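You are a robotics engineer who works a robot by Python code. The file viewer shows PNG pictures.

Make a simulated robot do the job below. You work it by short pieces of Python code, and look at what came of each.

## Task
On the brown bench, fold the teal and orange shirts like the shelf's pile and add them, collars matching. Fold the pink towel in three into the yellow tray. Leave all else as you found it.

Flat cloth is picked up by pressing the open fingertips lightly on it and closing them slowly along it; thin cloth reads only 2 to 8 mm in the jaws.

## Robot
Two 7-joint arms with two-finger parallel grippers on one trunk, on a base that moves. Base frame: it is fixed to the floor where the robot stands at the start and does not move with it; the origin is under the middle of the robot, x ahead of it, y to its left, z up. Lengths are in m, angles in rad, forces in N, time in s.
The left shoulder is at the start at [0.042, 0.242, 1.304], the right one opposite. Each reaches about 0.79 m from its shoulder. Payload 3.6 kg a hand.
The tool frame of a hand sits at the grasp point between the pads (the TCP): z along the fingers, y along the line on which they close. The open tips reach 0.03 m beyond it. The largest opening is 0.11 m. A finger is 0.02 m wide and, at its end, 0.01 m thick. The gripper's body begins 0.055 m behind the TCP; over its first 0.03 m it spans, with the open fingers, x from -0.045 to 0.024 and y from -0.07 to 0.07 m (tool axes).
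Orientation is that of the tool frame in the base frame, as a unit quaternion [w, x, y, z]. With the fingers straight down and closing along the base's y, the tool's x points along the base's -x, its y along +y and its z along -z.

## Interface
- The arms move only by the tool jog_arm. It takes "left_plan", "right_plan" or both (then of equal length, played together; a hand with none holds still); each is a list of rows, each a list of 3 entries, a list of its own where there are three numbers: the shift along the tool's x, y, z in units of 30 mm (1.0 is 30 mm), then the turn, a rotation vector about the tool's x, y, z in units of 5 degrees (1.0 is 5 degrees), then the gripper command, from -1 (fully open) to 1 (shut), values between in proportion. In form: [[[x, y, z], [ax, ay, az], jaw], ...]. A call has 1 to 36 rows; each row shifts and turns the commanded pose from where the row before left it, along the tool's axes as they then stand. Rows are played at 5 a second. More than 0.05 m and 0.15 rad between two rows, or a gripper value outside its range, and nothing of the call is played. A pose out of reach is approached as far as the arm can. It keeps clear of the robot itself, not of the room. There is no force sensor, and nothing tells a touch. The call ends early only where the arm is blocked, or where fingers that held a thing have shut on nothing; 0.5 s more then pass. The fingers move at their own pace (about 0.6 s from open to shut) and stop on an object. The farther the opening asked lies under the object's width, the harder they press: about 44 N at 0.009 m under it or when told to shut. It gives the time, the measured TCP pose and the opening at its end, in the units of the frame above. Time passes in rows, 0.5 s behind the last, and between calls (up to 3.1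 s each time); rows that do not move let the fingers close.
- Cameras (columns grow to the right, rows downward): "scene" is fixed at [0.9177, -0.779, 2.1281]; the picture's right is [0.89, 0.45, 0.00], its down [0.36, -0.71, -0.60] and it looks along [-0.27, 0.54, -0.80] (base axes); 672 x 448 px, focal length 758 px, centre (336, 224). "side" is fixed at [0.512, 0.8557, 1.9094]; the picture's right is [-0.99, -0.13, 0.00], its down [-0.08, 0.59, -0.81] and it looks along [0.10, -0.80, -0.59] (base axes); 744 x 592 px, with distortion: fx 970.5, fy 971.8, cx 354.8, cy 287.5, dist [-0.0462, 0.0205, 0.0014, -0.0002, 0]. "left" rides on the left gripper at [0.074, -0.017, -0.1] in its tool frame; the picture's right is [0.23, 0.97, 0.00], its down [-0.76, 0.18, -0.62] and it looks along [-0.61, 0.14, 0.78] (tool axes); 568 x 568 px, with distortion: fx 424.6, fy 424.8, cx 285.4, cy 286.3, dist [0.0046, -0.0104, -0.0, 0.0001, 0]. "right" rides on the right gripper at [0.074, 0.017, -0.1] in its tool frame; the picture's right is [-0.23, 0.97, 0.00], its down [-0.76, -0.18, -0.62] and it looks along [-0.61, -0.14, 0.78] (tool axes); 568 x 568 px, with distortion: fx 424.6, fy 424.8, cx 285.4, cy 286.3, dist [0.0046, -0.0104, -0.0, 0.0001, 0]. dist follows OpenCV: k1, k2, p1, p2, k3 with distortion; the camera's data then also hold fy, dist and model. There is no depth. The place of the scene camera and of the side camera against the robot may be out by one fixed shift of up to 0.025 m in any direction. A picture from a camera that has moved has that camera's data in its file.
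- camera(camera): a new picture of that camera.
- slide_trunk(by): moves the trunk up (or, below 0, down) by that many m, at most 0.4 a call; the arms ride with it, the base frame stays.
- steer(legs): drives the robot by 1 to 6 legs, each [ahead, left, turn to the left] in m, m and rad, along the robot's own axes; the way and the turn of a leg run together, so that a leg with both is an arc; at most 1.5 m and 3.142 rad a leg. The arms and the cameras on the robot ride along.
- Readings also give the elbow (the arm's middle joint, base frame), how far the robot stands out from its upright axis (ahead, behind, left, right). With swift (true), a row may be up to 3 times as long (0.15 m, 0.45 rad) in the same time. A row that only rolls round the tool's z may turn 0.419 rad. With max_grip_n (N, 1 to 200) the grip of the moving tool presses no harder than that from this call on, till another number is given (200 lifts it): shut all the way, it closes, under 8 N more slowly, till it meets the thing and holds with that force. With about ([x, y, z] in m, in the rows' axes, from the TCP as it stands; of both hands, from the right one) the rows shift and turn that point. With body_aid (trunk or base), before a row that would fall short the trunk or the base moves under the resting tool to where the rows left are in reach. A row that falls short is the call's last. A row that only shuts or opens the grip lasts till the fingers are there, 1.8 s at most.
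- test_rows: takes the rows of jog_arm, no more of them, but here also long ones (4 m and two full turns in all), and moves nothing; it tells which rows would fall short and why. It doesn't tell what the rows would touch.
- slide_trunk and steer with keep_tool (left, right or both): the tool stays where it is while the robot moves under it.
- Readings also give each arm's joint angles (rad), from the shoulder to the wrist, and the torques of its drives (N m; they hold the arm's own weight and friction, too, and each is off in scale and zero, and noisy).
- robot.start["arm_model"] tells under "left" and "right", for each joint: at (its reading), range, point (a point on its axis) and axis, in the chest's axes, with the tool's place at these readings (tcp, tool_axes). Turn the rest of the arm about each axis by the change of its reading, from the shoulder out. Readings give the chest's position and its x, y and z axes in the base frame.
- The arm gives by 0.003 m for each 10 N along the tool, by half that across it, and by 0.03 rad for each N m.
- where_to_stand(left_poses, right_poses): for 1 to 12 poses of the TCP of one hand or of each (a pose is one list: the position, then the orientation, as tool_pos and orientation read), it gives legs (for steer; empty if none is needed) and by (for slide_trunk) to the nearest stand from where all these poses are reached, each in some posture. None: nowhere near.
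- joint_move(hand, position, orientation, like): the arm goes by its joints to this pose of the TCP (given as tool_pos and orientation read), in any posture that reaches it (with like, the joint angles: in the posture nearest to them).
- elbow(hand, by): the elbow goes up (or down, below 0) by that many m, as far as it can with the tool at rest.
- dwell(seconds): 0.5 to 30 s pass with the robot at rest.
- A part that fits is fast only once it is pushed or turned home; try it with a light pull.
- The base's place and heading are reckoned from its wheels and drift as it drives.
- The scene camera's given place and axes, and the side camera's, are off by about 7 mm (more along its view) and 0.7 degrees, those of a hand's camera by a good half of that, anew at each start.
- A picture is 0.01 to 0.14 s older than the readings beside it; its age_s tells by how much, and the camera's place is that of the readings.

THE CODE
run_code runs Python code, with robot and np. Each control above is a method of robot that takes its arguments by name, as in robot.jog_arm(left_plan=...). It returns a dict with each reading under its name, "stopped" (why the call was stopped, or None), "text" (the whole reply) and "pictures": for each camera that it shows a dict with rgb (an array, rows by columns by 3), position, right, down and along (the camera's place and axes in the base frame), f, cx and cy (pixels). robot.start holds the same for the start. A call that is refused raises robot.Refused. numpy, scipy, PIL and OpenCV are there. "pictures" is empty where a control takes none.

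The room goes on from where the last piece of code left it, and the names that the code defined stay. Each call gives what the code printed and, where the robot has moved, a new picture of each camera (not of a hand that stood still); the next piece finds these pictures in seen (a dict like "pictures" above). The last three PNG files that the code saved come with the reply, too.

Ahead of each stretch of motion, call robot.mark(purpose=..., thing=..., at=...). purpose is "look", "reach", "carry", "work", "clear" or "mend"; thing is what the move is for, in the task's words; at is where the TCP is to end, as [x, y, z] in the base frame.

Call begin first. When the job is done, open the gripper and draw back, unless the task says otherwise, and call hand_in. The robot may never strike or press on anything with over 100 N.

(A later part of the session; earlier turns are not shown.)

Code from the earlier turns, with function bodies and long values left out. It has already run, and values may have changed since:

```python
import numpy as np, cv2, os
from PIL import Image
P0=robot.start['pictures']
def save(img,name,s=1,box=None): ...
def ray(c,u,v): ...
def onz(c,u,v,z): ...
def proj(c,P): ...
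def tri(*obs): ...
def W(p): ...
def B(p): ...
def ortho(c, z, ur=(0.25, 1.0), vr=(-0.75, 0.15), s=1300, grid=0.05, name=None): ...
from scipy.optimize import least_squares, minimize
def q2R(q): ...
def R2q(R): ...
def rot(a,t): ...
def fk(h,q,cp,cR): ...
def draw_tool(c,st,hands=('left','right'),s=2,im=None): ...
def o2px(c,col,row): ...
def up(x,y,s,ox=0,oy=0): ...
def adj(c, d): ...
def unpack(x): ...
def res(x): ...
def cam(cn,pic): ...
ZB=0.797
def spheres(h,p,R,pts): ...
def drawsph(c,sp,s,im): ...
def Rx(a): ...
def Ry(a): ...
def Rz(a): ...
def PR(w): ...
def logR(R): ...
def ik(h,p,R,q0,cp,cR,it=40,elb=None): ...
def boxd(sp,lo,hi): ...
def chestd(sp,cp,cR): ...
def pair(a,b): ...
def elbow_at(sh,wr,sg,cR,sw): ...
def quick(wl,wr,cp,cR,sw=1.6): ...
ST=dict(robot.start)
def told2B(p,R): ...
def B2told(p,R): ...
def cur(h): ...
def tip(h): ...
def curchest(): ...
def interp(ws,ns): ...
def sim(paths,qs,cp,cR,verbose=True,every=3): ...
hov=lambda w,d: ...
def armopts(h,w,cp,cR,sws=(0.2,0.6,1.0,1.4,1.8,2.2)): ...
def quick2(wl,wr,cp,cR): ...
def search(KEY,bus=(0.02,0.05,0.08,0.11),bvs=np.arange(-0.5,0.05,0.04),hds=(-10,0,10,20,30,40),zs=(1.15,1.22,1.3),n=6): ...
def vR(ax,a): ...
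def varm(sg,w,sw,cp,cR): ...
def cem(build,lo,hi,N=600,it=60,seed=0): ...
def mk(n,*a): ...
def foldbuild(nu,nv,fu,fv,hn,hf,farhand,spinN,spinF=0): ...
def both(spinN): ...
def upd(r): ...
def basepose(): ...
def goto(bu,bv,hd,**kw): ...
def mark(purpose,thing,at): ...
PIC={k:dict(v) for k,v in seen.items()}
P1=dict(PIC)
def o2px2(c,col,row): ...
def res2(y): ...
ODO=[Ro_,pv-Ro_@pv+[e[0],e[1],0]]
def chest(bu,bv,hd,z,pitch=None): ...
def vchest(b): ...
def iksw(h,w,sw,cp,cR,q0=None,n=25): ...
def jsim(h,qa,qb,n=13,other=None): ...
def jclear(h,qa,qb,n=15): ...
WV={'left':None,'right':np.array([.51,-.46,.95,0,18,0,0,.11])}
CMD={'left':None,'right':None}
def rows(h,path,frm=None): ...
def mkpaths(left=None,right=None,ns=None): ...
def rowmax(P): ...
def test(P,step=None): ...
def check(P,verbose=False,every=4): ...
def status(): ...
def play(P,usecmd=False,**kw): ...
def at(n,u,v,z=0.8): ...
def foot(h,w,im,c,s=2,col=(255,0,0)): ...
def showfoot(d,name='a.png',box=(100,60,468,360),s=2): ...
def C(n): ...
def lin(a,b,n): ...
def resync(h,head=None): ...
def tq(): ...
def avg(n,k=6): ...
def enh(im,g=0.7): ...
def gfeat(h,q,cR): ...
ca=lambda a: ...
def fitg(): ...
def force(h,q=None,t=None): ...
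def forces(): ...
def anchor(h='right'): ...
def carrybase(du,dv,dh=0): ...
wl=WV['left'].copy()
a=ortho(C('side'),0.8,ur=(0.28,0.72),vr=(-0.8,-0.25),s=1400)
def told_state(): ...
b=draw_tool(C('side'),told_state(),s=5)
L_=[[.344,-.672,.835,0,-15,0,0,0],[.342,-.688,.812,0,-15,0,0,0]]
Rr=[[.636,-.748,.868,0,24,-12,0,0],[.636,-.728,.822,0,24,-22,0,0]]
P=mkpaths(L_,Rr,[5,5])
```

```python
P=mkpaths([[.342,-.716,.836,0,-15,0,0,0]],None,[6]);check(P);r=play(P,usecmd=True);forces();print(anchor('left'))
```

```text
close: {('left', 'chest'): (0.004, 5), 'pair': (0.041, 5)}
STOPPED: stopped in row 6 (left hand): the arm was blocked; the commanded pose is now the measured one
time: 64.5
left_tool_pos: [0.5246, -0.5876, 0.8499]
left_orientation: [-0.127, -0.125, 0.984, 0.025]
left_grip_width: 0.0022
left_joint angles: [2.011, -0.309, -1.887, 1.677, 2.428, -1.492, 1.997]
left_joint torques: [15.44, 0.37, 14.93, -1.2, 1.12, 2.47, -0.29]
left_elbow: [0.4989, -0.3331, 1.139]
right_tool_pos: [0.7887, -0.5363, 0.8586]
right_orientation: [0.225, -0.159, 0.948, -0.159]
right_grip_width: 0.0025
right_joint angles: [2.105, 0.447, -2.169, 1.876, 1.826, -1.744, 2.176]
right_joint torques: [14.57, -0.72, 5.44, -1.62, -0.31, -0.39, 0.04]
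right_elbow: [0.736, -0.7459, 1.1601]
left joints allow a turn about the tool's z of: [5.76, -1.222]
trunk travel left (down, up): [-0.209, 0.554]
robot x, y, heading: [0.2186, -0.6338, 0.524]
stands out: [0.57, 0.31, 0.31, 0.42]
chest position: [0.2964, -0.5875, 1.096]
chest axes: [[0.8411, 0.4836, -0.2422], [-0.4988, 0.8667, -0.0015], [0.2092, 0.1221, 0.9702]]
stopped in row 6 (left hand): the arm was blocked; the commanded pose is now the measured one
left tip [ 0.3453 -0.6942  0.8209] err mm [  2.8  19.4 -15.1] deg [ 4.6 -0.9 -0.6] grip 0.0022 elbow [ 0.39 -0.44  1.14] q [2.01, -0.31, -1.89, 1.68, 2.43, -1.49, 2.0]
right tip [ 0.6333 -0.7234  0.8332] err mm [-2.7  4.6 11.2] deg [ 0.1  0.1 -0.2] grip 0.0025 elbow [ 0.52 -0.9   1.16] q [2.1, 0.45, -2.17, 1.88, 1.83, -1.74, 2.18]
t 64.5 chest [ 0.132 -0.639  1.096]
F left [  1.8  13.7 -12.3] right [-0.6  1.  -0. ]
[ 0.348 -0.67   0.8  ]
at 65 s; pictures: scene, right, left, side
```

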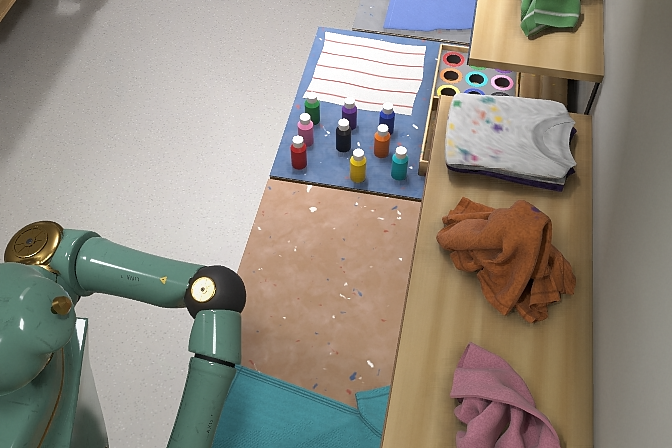

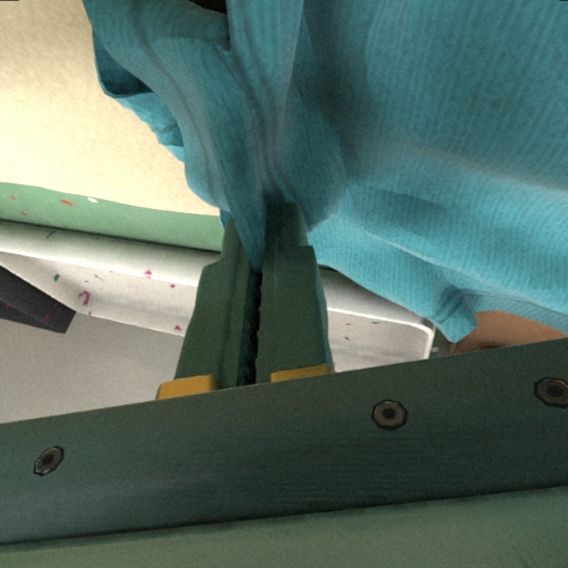

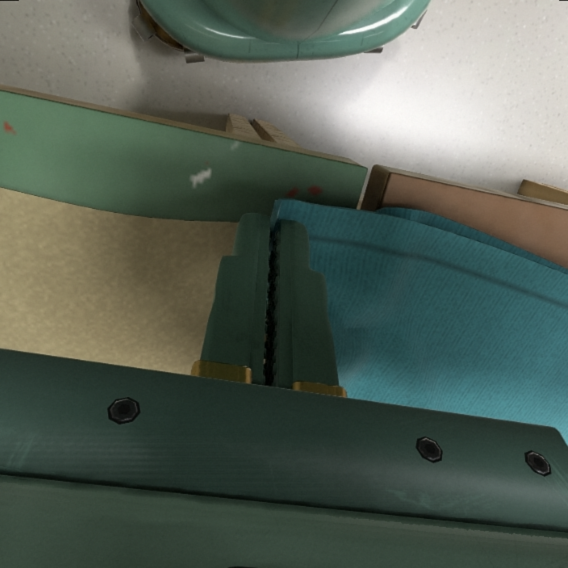

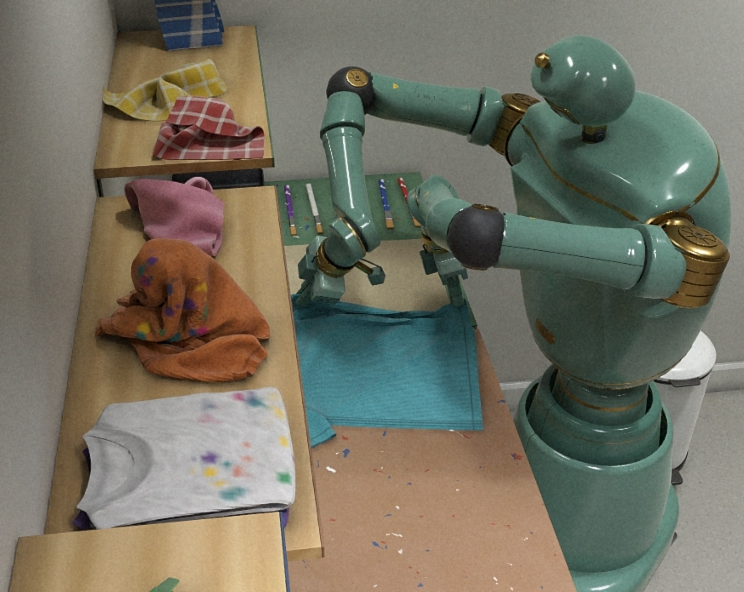

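```python
u,v,h=basepose();r=goto(u,v-0.04,h,keep_tool='right');resync('left');resync('right');status();forces()
```

```text
base [ 0.045 -0.703 15.694]
left tip [ 0.3479 -0.7198  0.8183] err mm [-0. -0.  0.] deg [0. 0. 0.] grip 0.0029 elbow [ 0.39 -0.48  1.14] q [2.02, -0.31, -1.91, 1.68, 2.45, -1.52, 2.01]
right tip [ 0.634  -0.7191  0.8333] err mm [-0.  0. -0.] deg [0. 0. 0.] grip 0.0025 elbow [ 0.52 -0.9   1.16] q [2.09, 0.33, -2.14, 1.77, 1.88, -1.75, 2.18]
t 69.5 chest [ 0.132 -0.676  1.096]
F left [  4.   42.2 -24.1] right [-1.  -0.4 -0.4]
at 70 s; pictures: scene, right, left, side
```

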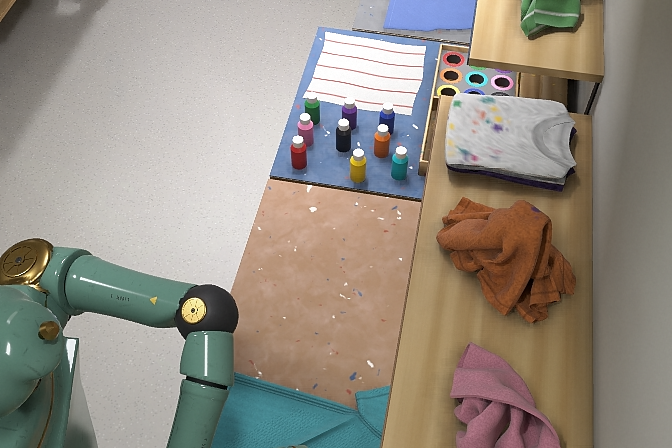

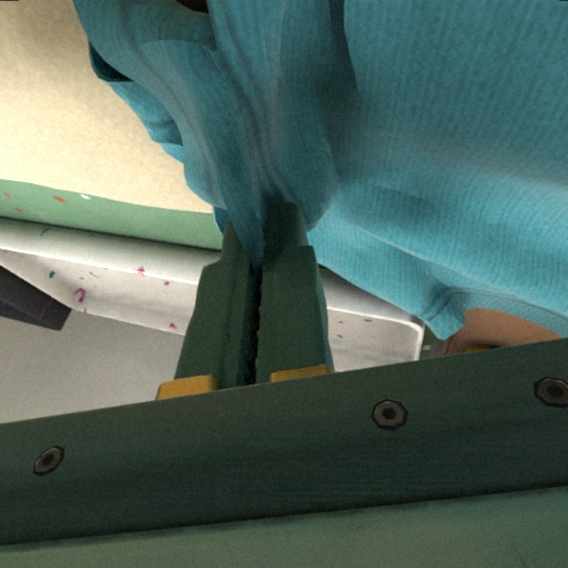

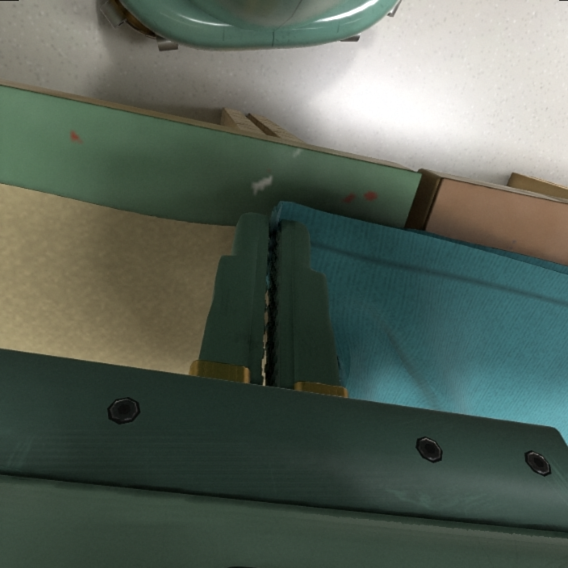

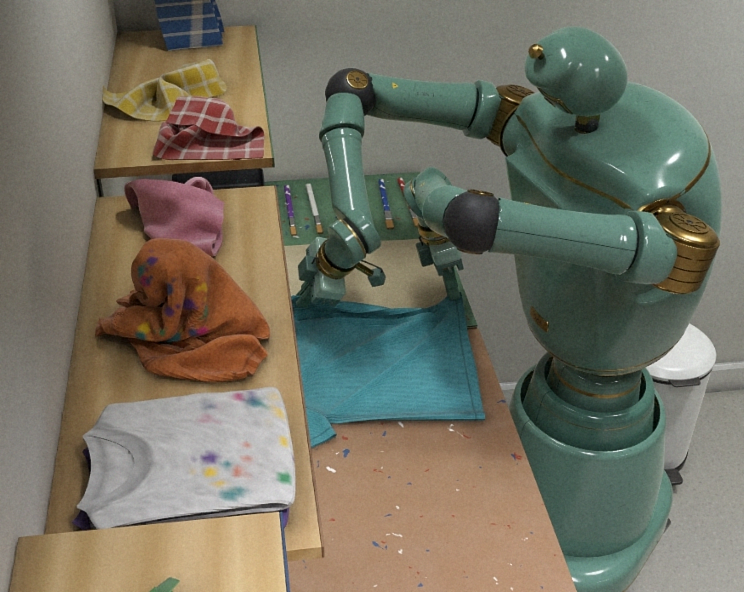

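```python
wr=WV['right'].copy();wr[2]=0.826
P=mkpaths([[.346,-.665,.832,0,-15,0,0,0],[.346,-.650,.858,0,-15,0,0,0]],[wr,wr],[5,4]);r=play(P);forces();print(anchor('left'))
```

```text
left tip [ 0.3459 -0.6541  0.8581] err mm [-0.2 -4.3  0.1] deg [ 0.5 -0.  -0.1] grip 0.0022 elbow [ 0.38 -0.38  1.17] q [2.08, 0.02, -1.85, 1.96, 2.42, -1.46, 1.93]
right tip [ 0.6315 -0.7212  0.8368] err mm [-2.5 -2.2 10.9] deg [ 0.3 -0.   0.1] grip 0.0025 elbow [ 0.52 -0.9   1.16] q [2.09, 0.32, -2.14, 1.77, 1.9, -1.76, 2.19]
t 75.2 chest [ 0.131 -0.681  1.096]
F left [ 0.7  0.8 -0.1] right [-0.4  0.4 -0.1]
None
at 75 s; pictures: scene, right, left, side
```

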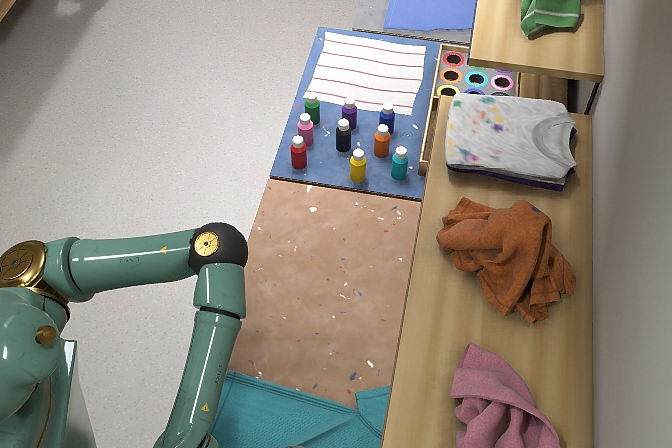

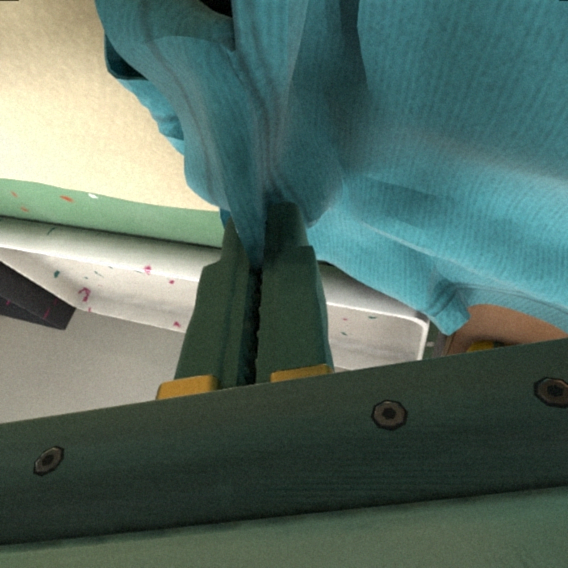

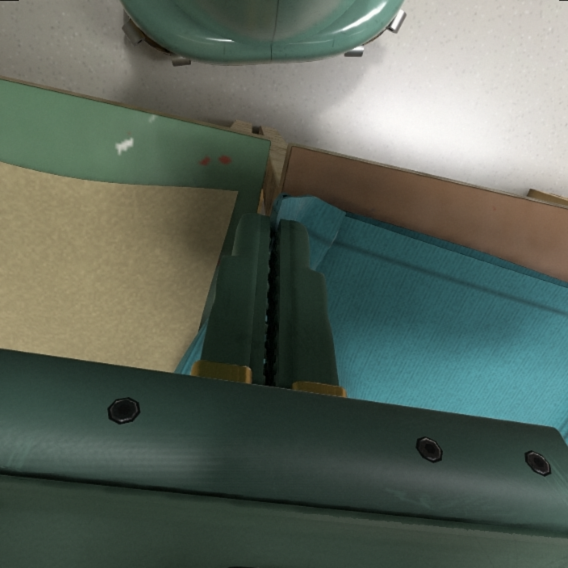

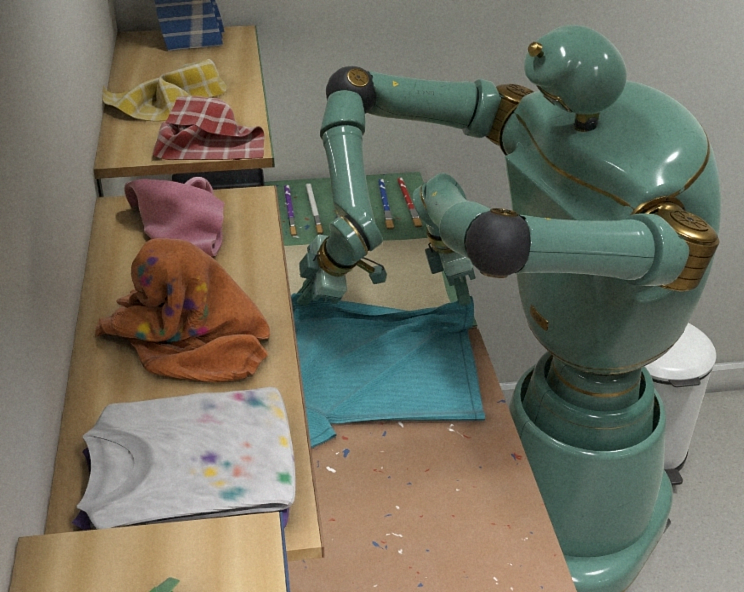

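```python
resync('left');resync('right')
wr=WV['right'].copy();wr[2]=0.824
P=mkpaths([[.346,-.690,.872,0,-15,0,0,0]],[wr],[6]);r=play(P);forces();print(anchor('left'))
```

```text
left tip [ 0.3474 -0.6825  0.8635] err mm [ 1.2  6.7 -8.5] deg [ 1.5 -0.3 -0.3] grip 0.0022 elbow [ 0.39 -0.42  1.17] q [2.1, -0.09, -1.83, 1.88, 2.47, -1.48, 1.96]
right tip [ 0.6314 -0.7198  0.8242] err mm [-0.   1.5  0.2] deg [-0.1  0.1 -0. ] grip 0.0025 elbow [ 0.52 -0.9   1.15] q [2.07, 0.32, -2.15, 1.77, 1.87, -1.74, 2.2]
t 76.7 chest [ 0.132 -0.679  1.096]
F left [  3.6  11.1 -29.8] right [-0.9  0.2  0.6]
[ 0.355 -0.659  0.8  ]
at 77 s; pictures: scene, right, left, side
```

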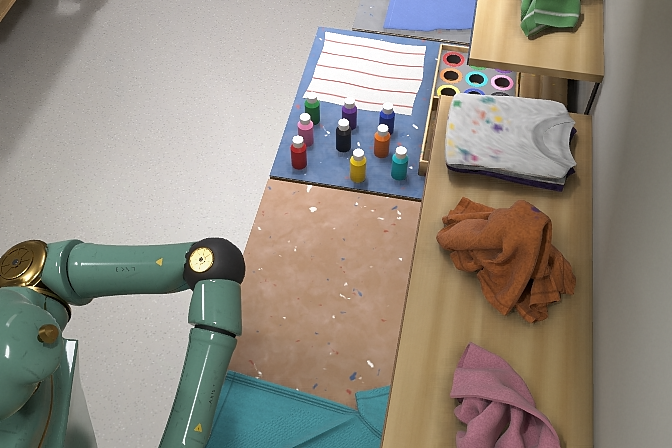

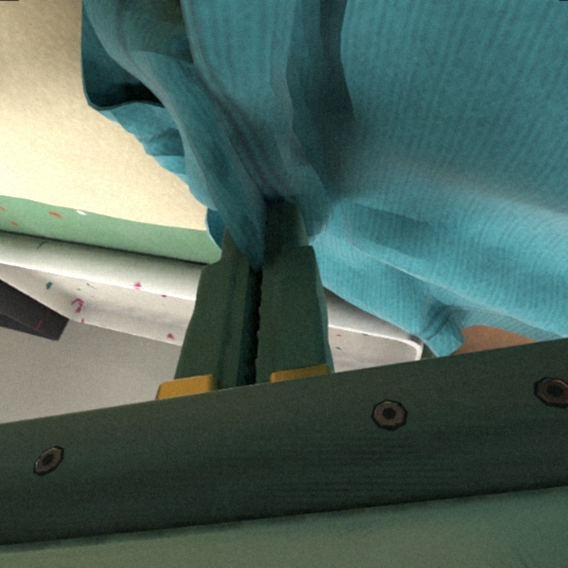

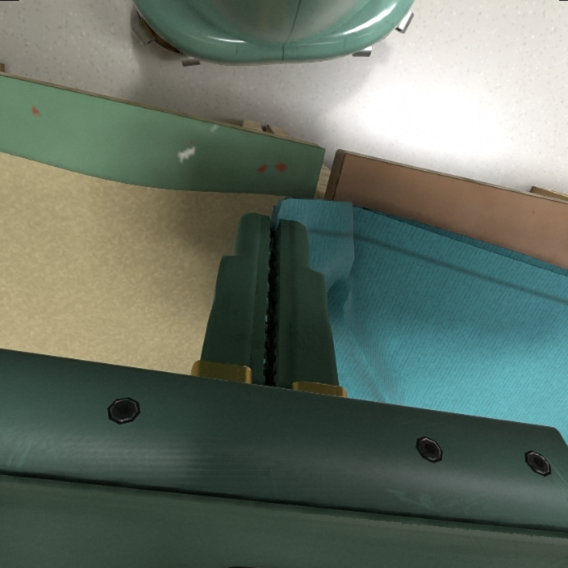

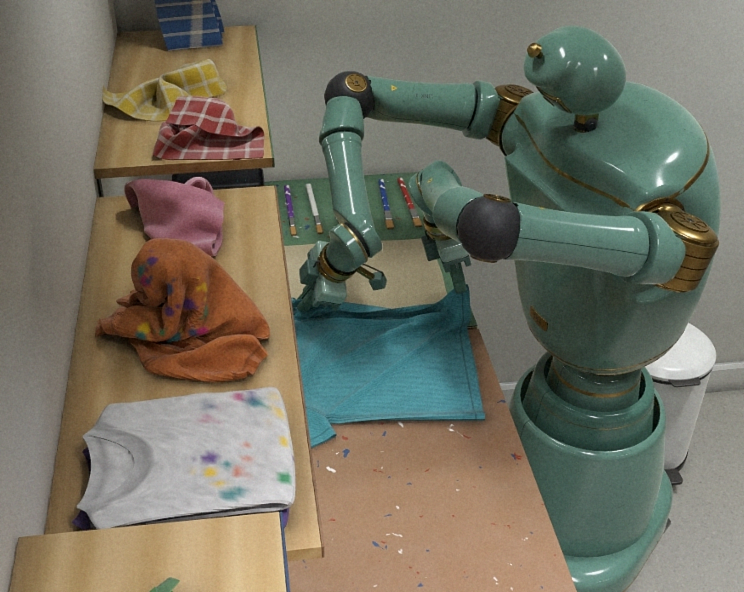

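```python
b=enh(avg('left'),0.6);save(b,'b.png',5,(240,130,420,330))
for n,p in dict(brown_cover_corner=(344,154),brown_board_corner=(337,149),green_corner=(325,149),green_edge=(314,196),brown_edge=(334,199),dimple=(340,292)).items(): print(n,at('left',*p,0.797))
print(np.mean([force('left',t=robot.dwell(seconds=0.5)['left_joint torques']) for i in range(1)],0))
```

```text
brown_cover_corner [ 0.3171 -0.6484  0.797 ]
brown_board_corner [ 0.3156 -0.6524  0.797 ]
green_corner [ 0.3168 -0.6582  0.797 ]
green_edge [ 0.3403 -0.658   0.797 ]
brown_edge [ 0.3397 -0.6475  0.797 ]
dimple [ 0.3903 -0.6303  0.797 ]
[  3.9  11.1 -30. ]
at 77 s; pictures: scene, side, b.png
```

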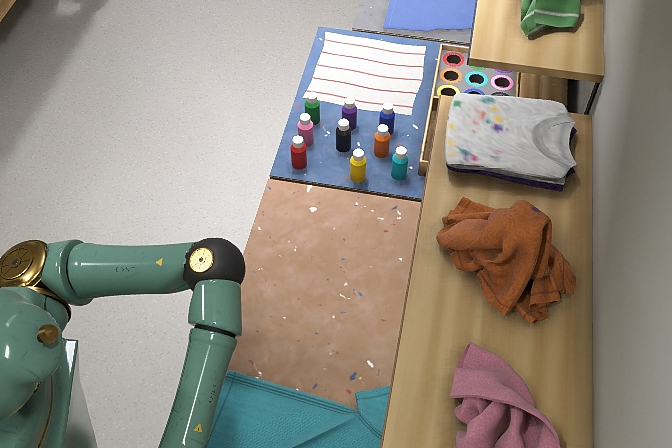

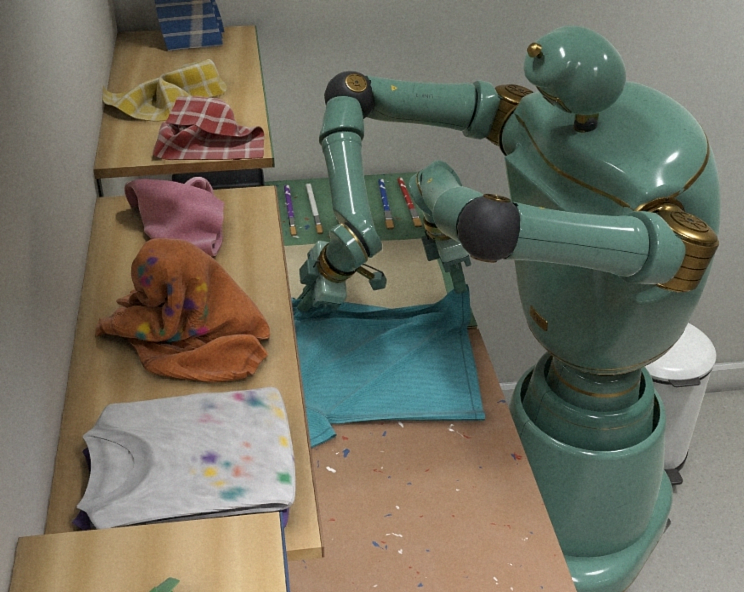

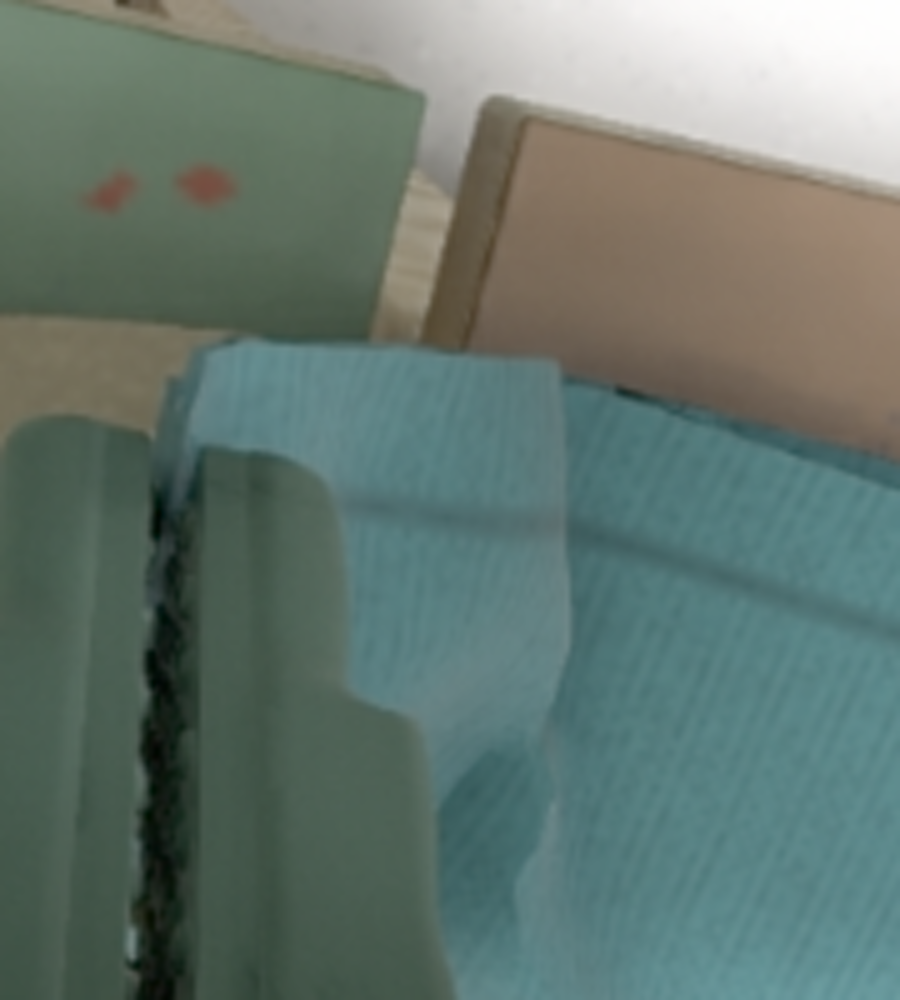

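```python
def step(wl=None,wr=None,n=3,**kw):
    P=mkpaths([WV['left'] if wl is None else wl],[WV['right'] if wr is None else wr],[n])
    r=upd(robot.jog_arm(**{h+'_plan':rows(h,P[h],CMD[h]) for h in P},**kw))
    for h in P: WV[h]=P[h][-1].copy();CMD[h]=B2told(*PR(WV[h]))
    return r
for v,z in((-.655,.876),(-.638,.874),(-.622,.870)):
    r=step([.346,v,z,0,-15,0,0,0],n=4);f=force('left');print(v,z,tip('left').round(4),f,anchor('left'))
    if r['stopped'] or np.linalg.norm(f)<5: break
```

```text
-0.655 0.876 [ 0.346  -0.6541  0.87  ] [  3.5   1.1 -19.9] [ 0.358 -0.65   0.8  ]
-0.638 0.874 [ 0.3455 -0.6378  0.8743] [ 0.9 -0.1  1.5] None
at 80 s; pictures: scene, left, side
```

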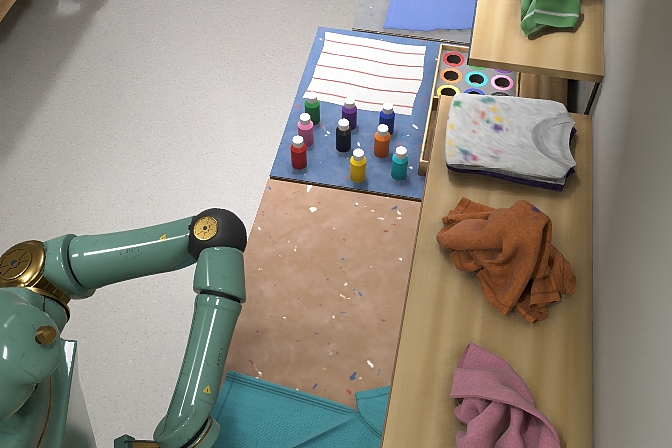

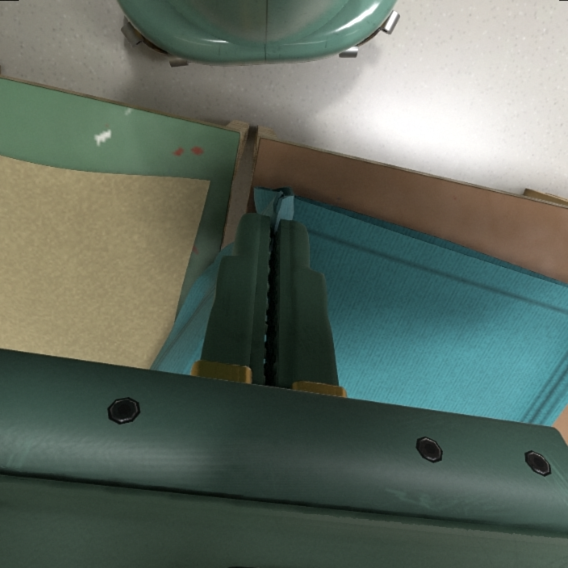

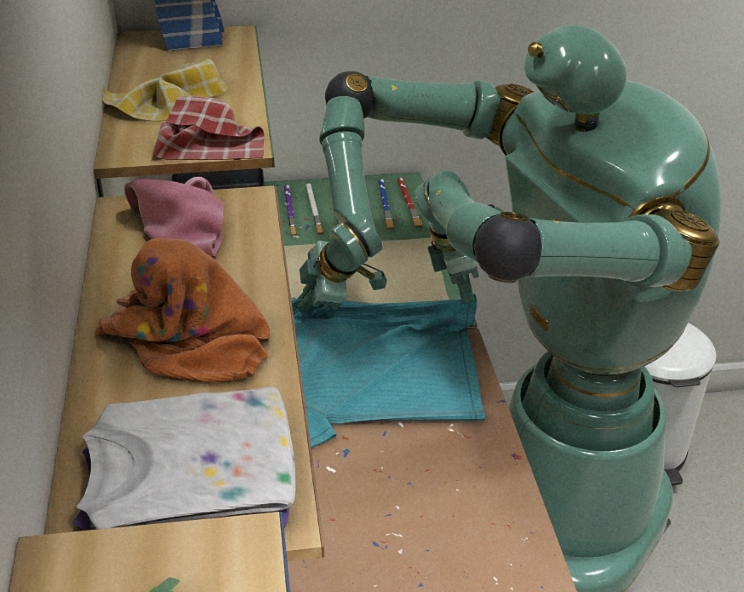

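```python
P=mkpaths([[.344,-.690,.868,0,-15,0,0,0],[.342,-.722,.816,0,-15,0,0,0]],[WV['right'],WV['right']],[4,5]);check(P);r=play(P,usecmd=True);forces()
```

```text
close: {('left', 'chest'): (-0.004, 3), 'pair': (0.039, 6)}
left tip [ 0.3423 -0.7223  0.8163] err mm [ 0.3 -0.3  0.3] deg [-0.1 -0.  -0.2] grip 0.0022 elbow [ 0.39 -0.45  1.13] q [1.98, -0.21, -1.89, 1.77, 2.35, -1.4, 1.96]
right tip [ 0.6311 -0.7214  0.8243] err mm [-0.4 -0.1  0.3] deg [-0.1 -0.  -0.1] grip 0.0025 elbow [ 0.52 -0.9   1.15] q [2.07, 0.31, -2.15, 1.76, 1.87, -1.74, 2.19]
t 82.3 chest [ 0.131 -0.681  1.096]
F left [0.3 1.1 2. ] right [-0.4  0.1 -0.3]
at 82 s; pictures: scene, left, side
```

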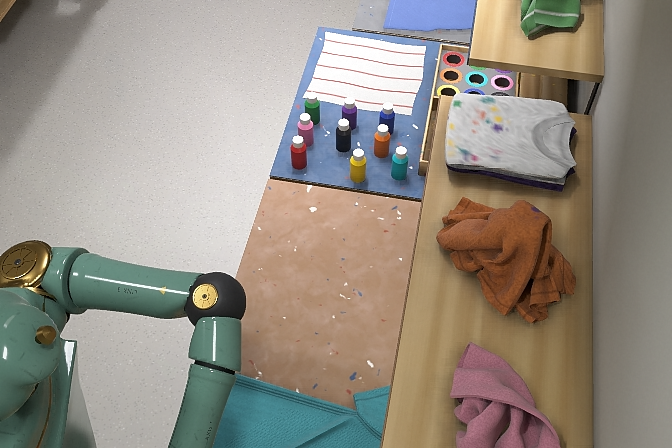

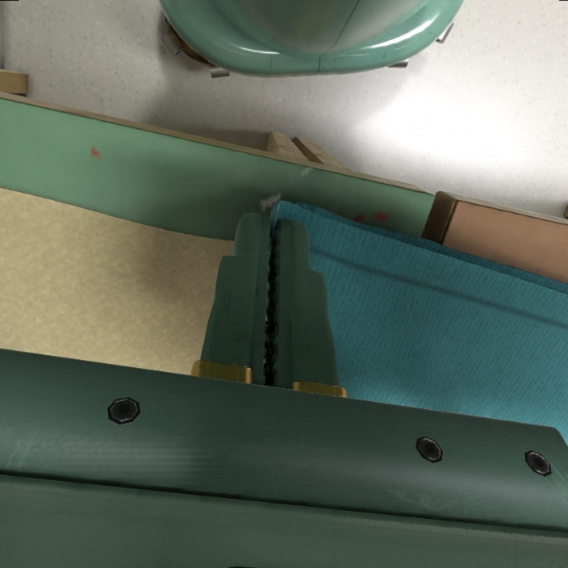

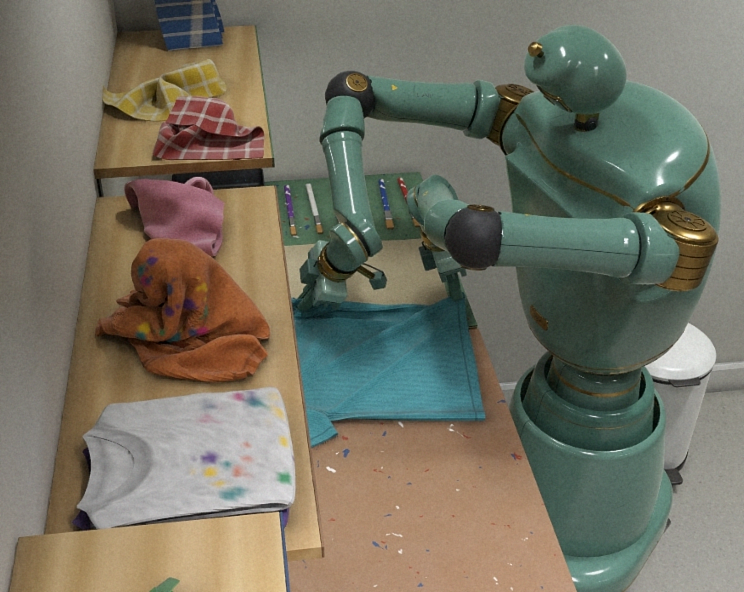

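```python
mark('clear','teal shirt',[.58,-.70,.93])
wr=WV['right'].copy()
P=mkpaths([[.342,-.722,.814,0,-15,0,0,.025],[.345,-.715,.85,0,-15,0,0,.04],[.36,-.66,.89,0,-15,0,0,.04]],
 [[wr[0],-.728,.822,wr[3],wr[4],wr[5],wr[6],.05],[.62,-.735,.86,0,22,-12,0,.06],[.60,-.72,.91,0,18,0,0,.06]],[3,4,4]);check(P);r=play(P,usecmd=True);forces()
```

```text
close: {('left', 'chest'): (-0.001, 6), 'pair': (0.019, 8)}
left tip [ 0.3598 -0.6601  0.8912] err mm [-0.2  0.   1.2] deg [-0.2 -0.  -0.1] grip 0.0389 elbow [ 0.38 -0.38  1.18] q [2.13, 0.02, -1.8, 1.9, 2.53, -1.53, 1.9]
right tip [ 0.6015 -0.7212  0.8993] err mm [  1.5  -1.2 -10.7] deg [0. 0. 0.] grip 0.0601 elbow [ 0.5  -1.    1.18] q [2.2, 0.64, -1.97, 2.02, 1.92, -1.56, 2.1]
t 85.0 chest [ 0.131 -0.681  1.096]
F left [ 0.7 -0.2  1.1] right [ 0.2  0.4 -0.9]
at 85 s; pictures: scene, right, left, side
```

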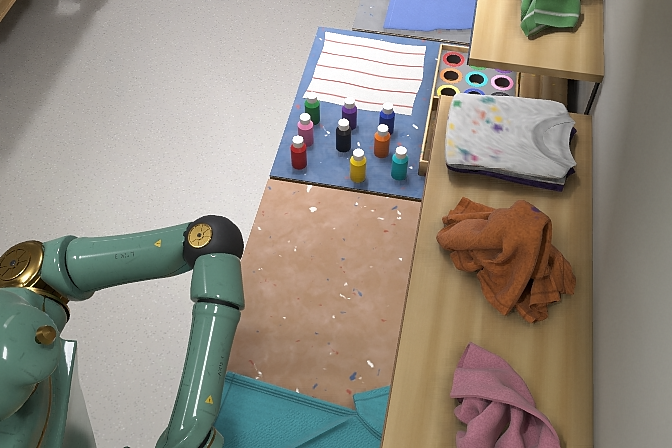

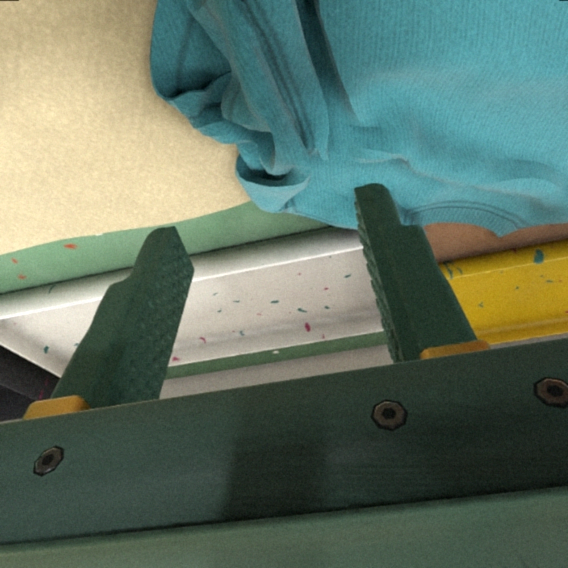

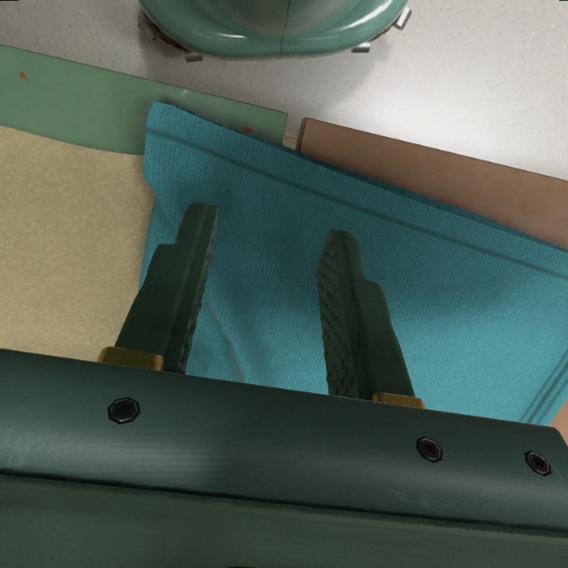

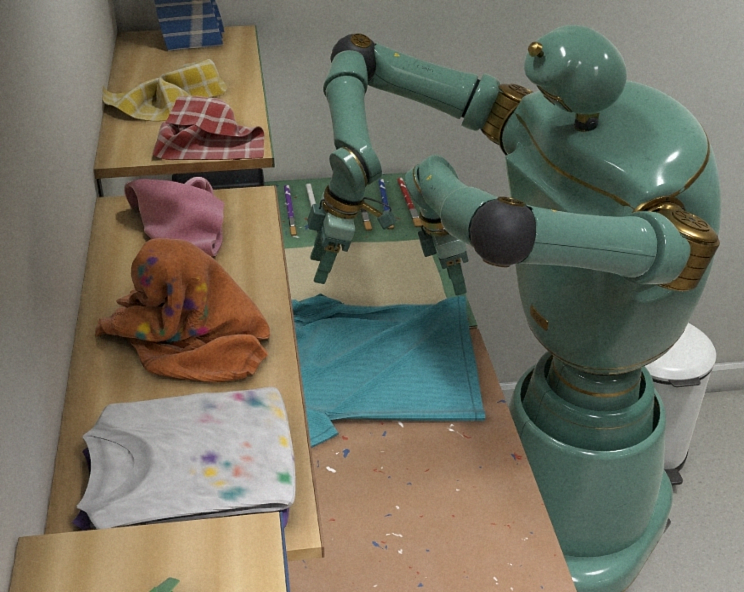

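```python
resync('left');resync('right')
a=ortho(C('side'),0.8,ur=(0.28,0.72),vr=(-0.8,-0.3),s=1500);b=ortho(C('scene'),0.8,ur=(0.28,0.72),vr=(-0.55,-0.3),s=1500)
Image.fromarray(np.hstack([a,b])).save('a.png')
ortho(C('right'),0.8,ur=(0.5,0.85),vr=(-0.85,-0.45),s=2200,name='b.png');
print(WV)
```

```text
{'left': array([  0.35978934,  -0.66008388,   0.89121729,  -0.11442721, -14.96249353,  -0.16691139,   0.        ,   0.04      ]), 'right': array([ 0.60152411, -0.72120226,  0.89926484,  0.04282671, 17.97856511,  0.03898417,  0.        ,  0.06      ])}
at 85 s; pictures: a.png, b.png
```

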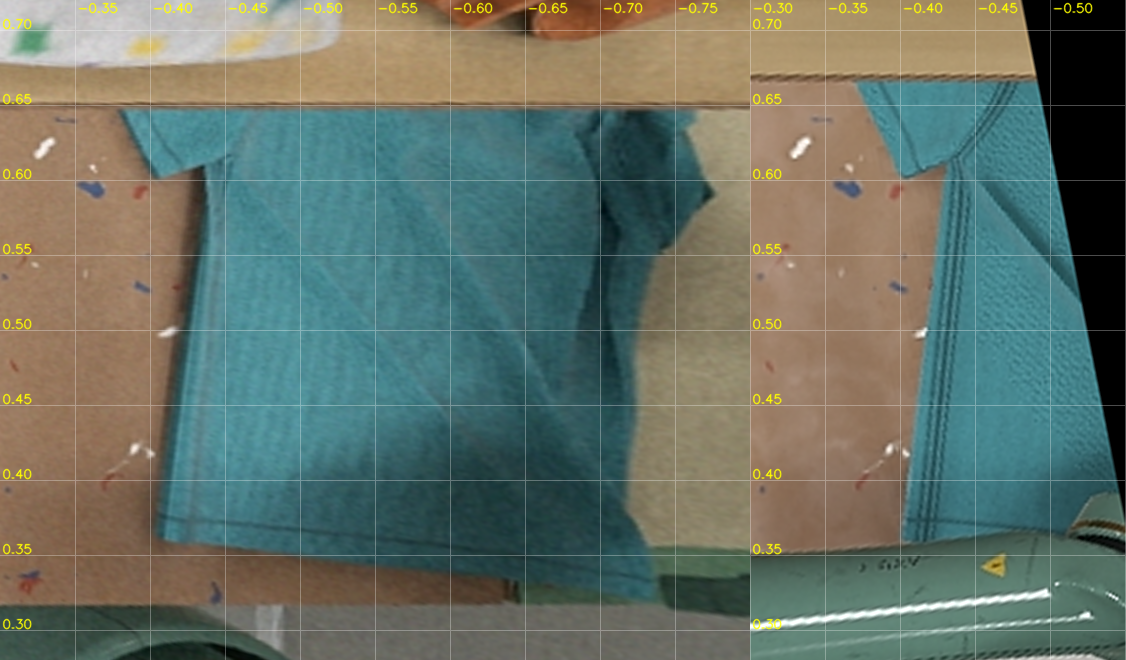

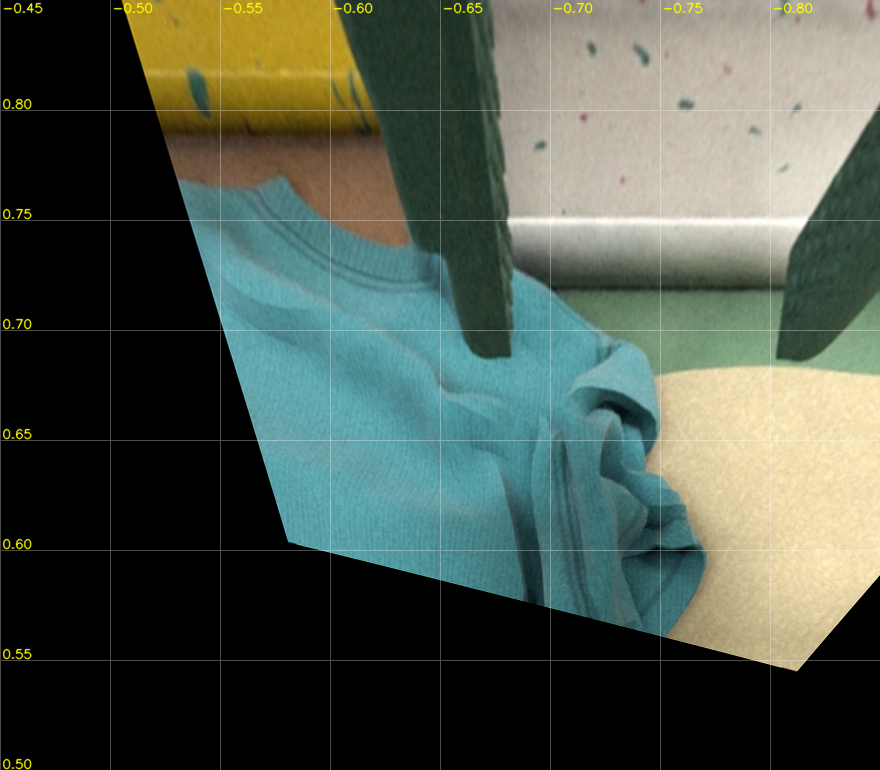

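```python
mark('reach','teal shirt',[.385,-.425,.83])
r=carrybase(0.004,0.105);resync('left');resync('right');print(WV)
n0=[.378,-.425,.80,0,-10,0,-6,.036];f0=[.685,-.390,.803,0,28,0,-6,.04]
P=mkpaths([hov(n0,.03)],[hov(f0,.035)],[10]);check(P,True,5);r=play(P)
```

```text
base [ 0.056 -0.596 15.522]
{'left': array([  0.36345297,  -0.55601987,   0.89041548,  -0.06858417, -14.94990365,  -0.08098185,  -0.17188734,   0.04      ]), 'right': array([ 0.60546019, -0.61818207,  0.89986328, -0.03127809, 17.96890128, -0.06072066, -0.17188734,  0.06      ])}
0  l q[ 2.1  0.  -1.8  1.9  2.5 -1.5  1.9] e0.000 el[ 0.38 -0.28  1.18] d0.39 r q[ 2.2  0.6 -2.   2.   1.9 -1.6  2.1] e0.000 el[ 0.51 -0.89  1.18] d0.38
5  l q[ 2.1  0.3 -1.9  2.1  2.3 -1.5  1.8] e0.000 el[ 0.36 -0.2   1.16] d0.36 r q[ 2.   0.1 -2.   1.5  1.8 -1.5  2.2] e0.000 el[ 0.52 -0.74  1.14] d0.49
9  l q[ 2.   0.4 -1.9  2.1  2.2 -1.5  1.7] e0.000 el[ 0.35 -0.16  1.14] d0.34 r q[ 1.9 -0.2 -1.9  0.9  1.8 -1.5  2. ] e0.000 el[ 0.49 -0.64  1.1 ] d0.56
close: {('left', 'chest'): (0.015, 0), 'pair': (0.021, 1)}
left tip [ 0.3776 -0.4248  0.8297] err mm [-0.3  0.2 -0.3] deg [-0.   0.1  0. ] grip 0.036 elbow [ 0.35 -0.17  1.14] q [2.03, 0.4, -1.95, 2.13, 2.21, -1.51, 1.7]
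right tip [ 0.6847 -0.3895  0.8378] err mm [-0.3  0.6 -0.2] deg [-0.1  0.1 -0. ] grip 0.0403 elbow [ 0.49 -0.64  1.1 ] q [1.87, -0.18, -1.93, 0.93, 1.78, -1.52, 2.02]
t 89.1 chest [ 0.135 -0.576  1.096]
at 89 s; pictures: scene, right, left, side
```

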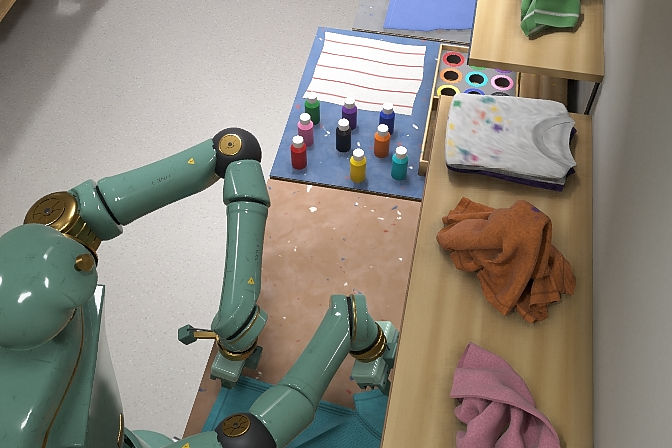

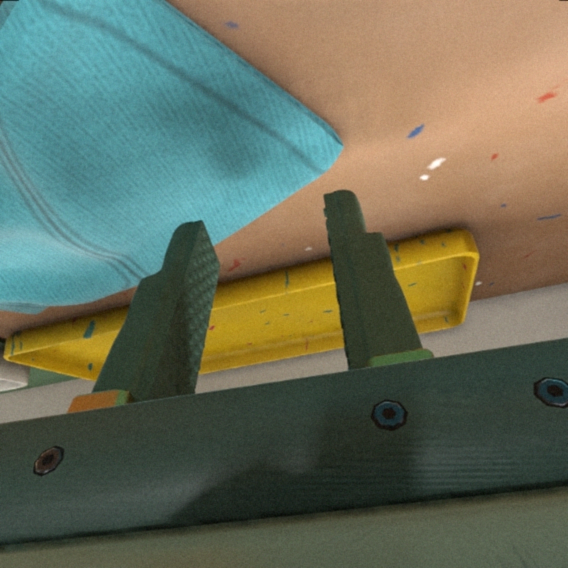

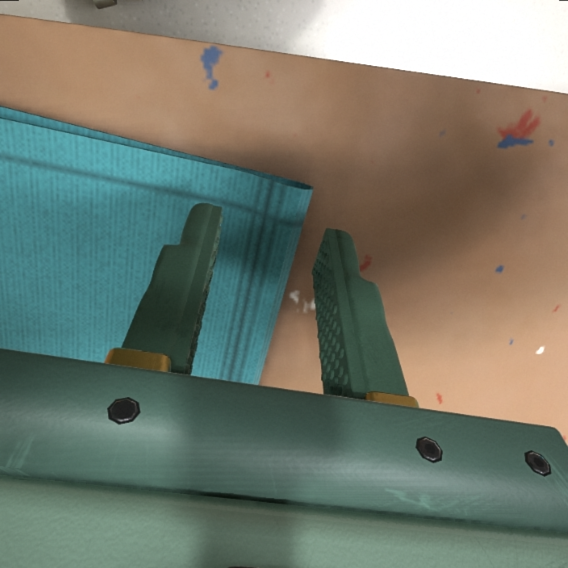

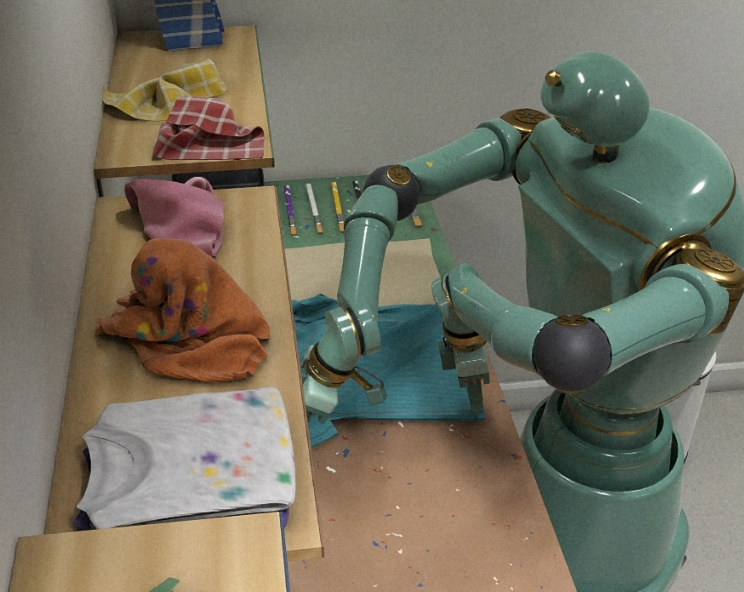

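```python
UR,VR,SS=(0.32,0.92),(-0.635,0.075),1500
def specks(c,z=ZB,thr=13):
    im=ortho(c,z,ur=UR,vr=VR,s=SS,grid=0);lab=cv2.cvtColor(im,cv2.COLOR_RGB2LAB).astype('f4')
    bg=cv2.medianBlur(im,41);hsv=cv2.cvtColor(bg,cv2.COLOR_RGB2HSV);bl=cv2.cvtColor(bg,cv2.COLOR_RGB2LAB).astype('f4')
    br=((hsv[...,0]>=6)&(hsv[...,0]<=15)&(hsv[...,1]>55)&(hsv[...,1]<150)&(hsv[...,2]>60)).astype('u1');br=cv2.erode(br,np.ones((25,25),'u1'))
    d=cv2.GaussianBlur(lab-bl,(0,0),1.0);d[...,0]*=0.45;m=np.linalg.norm(d,axis=2)
    n,lb,stt,_=cv2.connectedComponentsWithStats((m>thr*0.6).astype('u1'));o=[]
    for i in range(1,n):
        if stt[i,4]<10 or stt[i,4]>1200: continue
        x0,y0,w,h=stt[i,:4];sl=(slice(y0,y0+h),slice(x0,x0+w));k=lb[sl]==i
        if m[sl][k].max()<thr or not br[sl][k].all(): continue
        wt=m[sl]*k;yy,xx=np.mgrid[sl];dd=(d[sl]*wt[...,None]).sum((0,1))/wt.sum()
        cl='w' if dd[0]>4 else('r' if dd[1]>4 else('b' if dd[2]<-4 else None))
        if cl: o.append((UR[1]-(yy*wt).sum()/wt.sum()/SS,VR[1]-(xx*wt).sum()/wt.sum()/SS,'wrb'.index(cl),stt[i,4]))
    return np.array(o).reshape(-1,4)
def camodo(cn,pic,odo):
    global ODO
    k=ODO;ODO=odo;c=cam(cn,pic);ODO=k;return c
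ODO1=[ODO[0].copy(),ODO[1].copy()];I0=[np.eye(3),np.zeros(3)]
srcs=[(camodo('right',P1['right'],ODO1),3),(camodo('left',P1['left'],ODO1),3),(camodo('right',P0['right'],I0),1),(camodo('left',P0['left'],I0),1),(cam('scene',P0['scene']),1.5),(cam('side',P0['side']),1)]
for n in('scene','side'):
    c=C(n);c['rgb']=avg(n,5).astype('u1');srcs.append((c,1.5))
MAP=[]
def addmap(sp,wt):
    for s in sp:
        for m in MAP:
            if m[2]==s[2] and np.hypot(m[0]-s[0],m[1]-s[1])<0.005:
                m[0]=(m[0]*m[3]+s[0]*wt)/(m[3]+wt);m[1]=(m[1]*m[3]+s[1]*wt)/(m[3]+wt);m[3]+=wt;break
        else: MAP.append([s[0],s[1],s[2],wt])
for c,wt in srcs:
    sp=specks(c);print(len(sp));addmap(sp,wt)
print(len(MAP))
def register(h,c=None,rad=0.03,show=True):
    c=c or C(h);sp=specks(c);M=np.array(MAP)
    if len(sp)<2: print(h,'too few specks',len(sp));return None
    best=(0,None)
    for s in sp:
        for m in M[(M[:,2]==s[2])&(np.hypot(M[:,0]-s[0],M[:,1]-s[1])<rad)]:
            d=m[:2]-s[:2];D_=np.linalg.norm(sp[:,None,:2]+d-M[None,:,:2],axis=2)+(sp[:,None,2]!=M[None,:,2]);sc=np.exp(-(D_.min(1)/0.005)**2).sum()
            if sc>best[0]: best=(sc,d,D_)
    if best[1] is None: print(h,'no match');return None
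    k=best[2].min(1)<0.007;a=sp[k,:2];b=M[best[2].argmin(1)[k],:2]
    cb=B(c['position']);tp=tip(h)
    def f(p):
        q=cb[:2]+(a-cb[:2])*(1+p[3]/(cb[2]-ZB));q=tp[:2]+(q-tp[:2])@rot([0,0,1],p[2])[:2,:2].T+p[:2]
        return np.r_[(q-b).ravel()/0.001,p[2]/0.015,p[3]/0.004]
    s=least_squares(f,np.r_[best[1],0,0],loss='soft_l1',x_scale=0.01);sd=np.sqrt(np.diag(np.linalg.inv(s.jac.T@s.jac)))
    if show: print(h,'n',k.sum(),'/',len(sp),'true-told at tip (u,v,rot,z)',(s.x*1000).round(1),'sd',(sd*1000).round(1),'rms',np.std(s.fun[:-2]).round(2))
    return s.x
rl=register('left');rr=register('right')
showfoot({'left':n0,'right':f0},box=(100,40,468,340))
```

```text
26
29
20
22
25
15
33
34
110
left n 4 / 5 true-told at tip (u,v,rot,z) [-1.   6.   6.3  0.8] sd [0.8 0.8 6.1 1.2] rms 0.38
right no match
at 89 s; pictures: a.png
```

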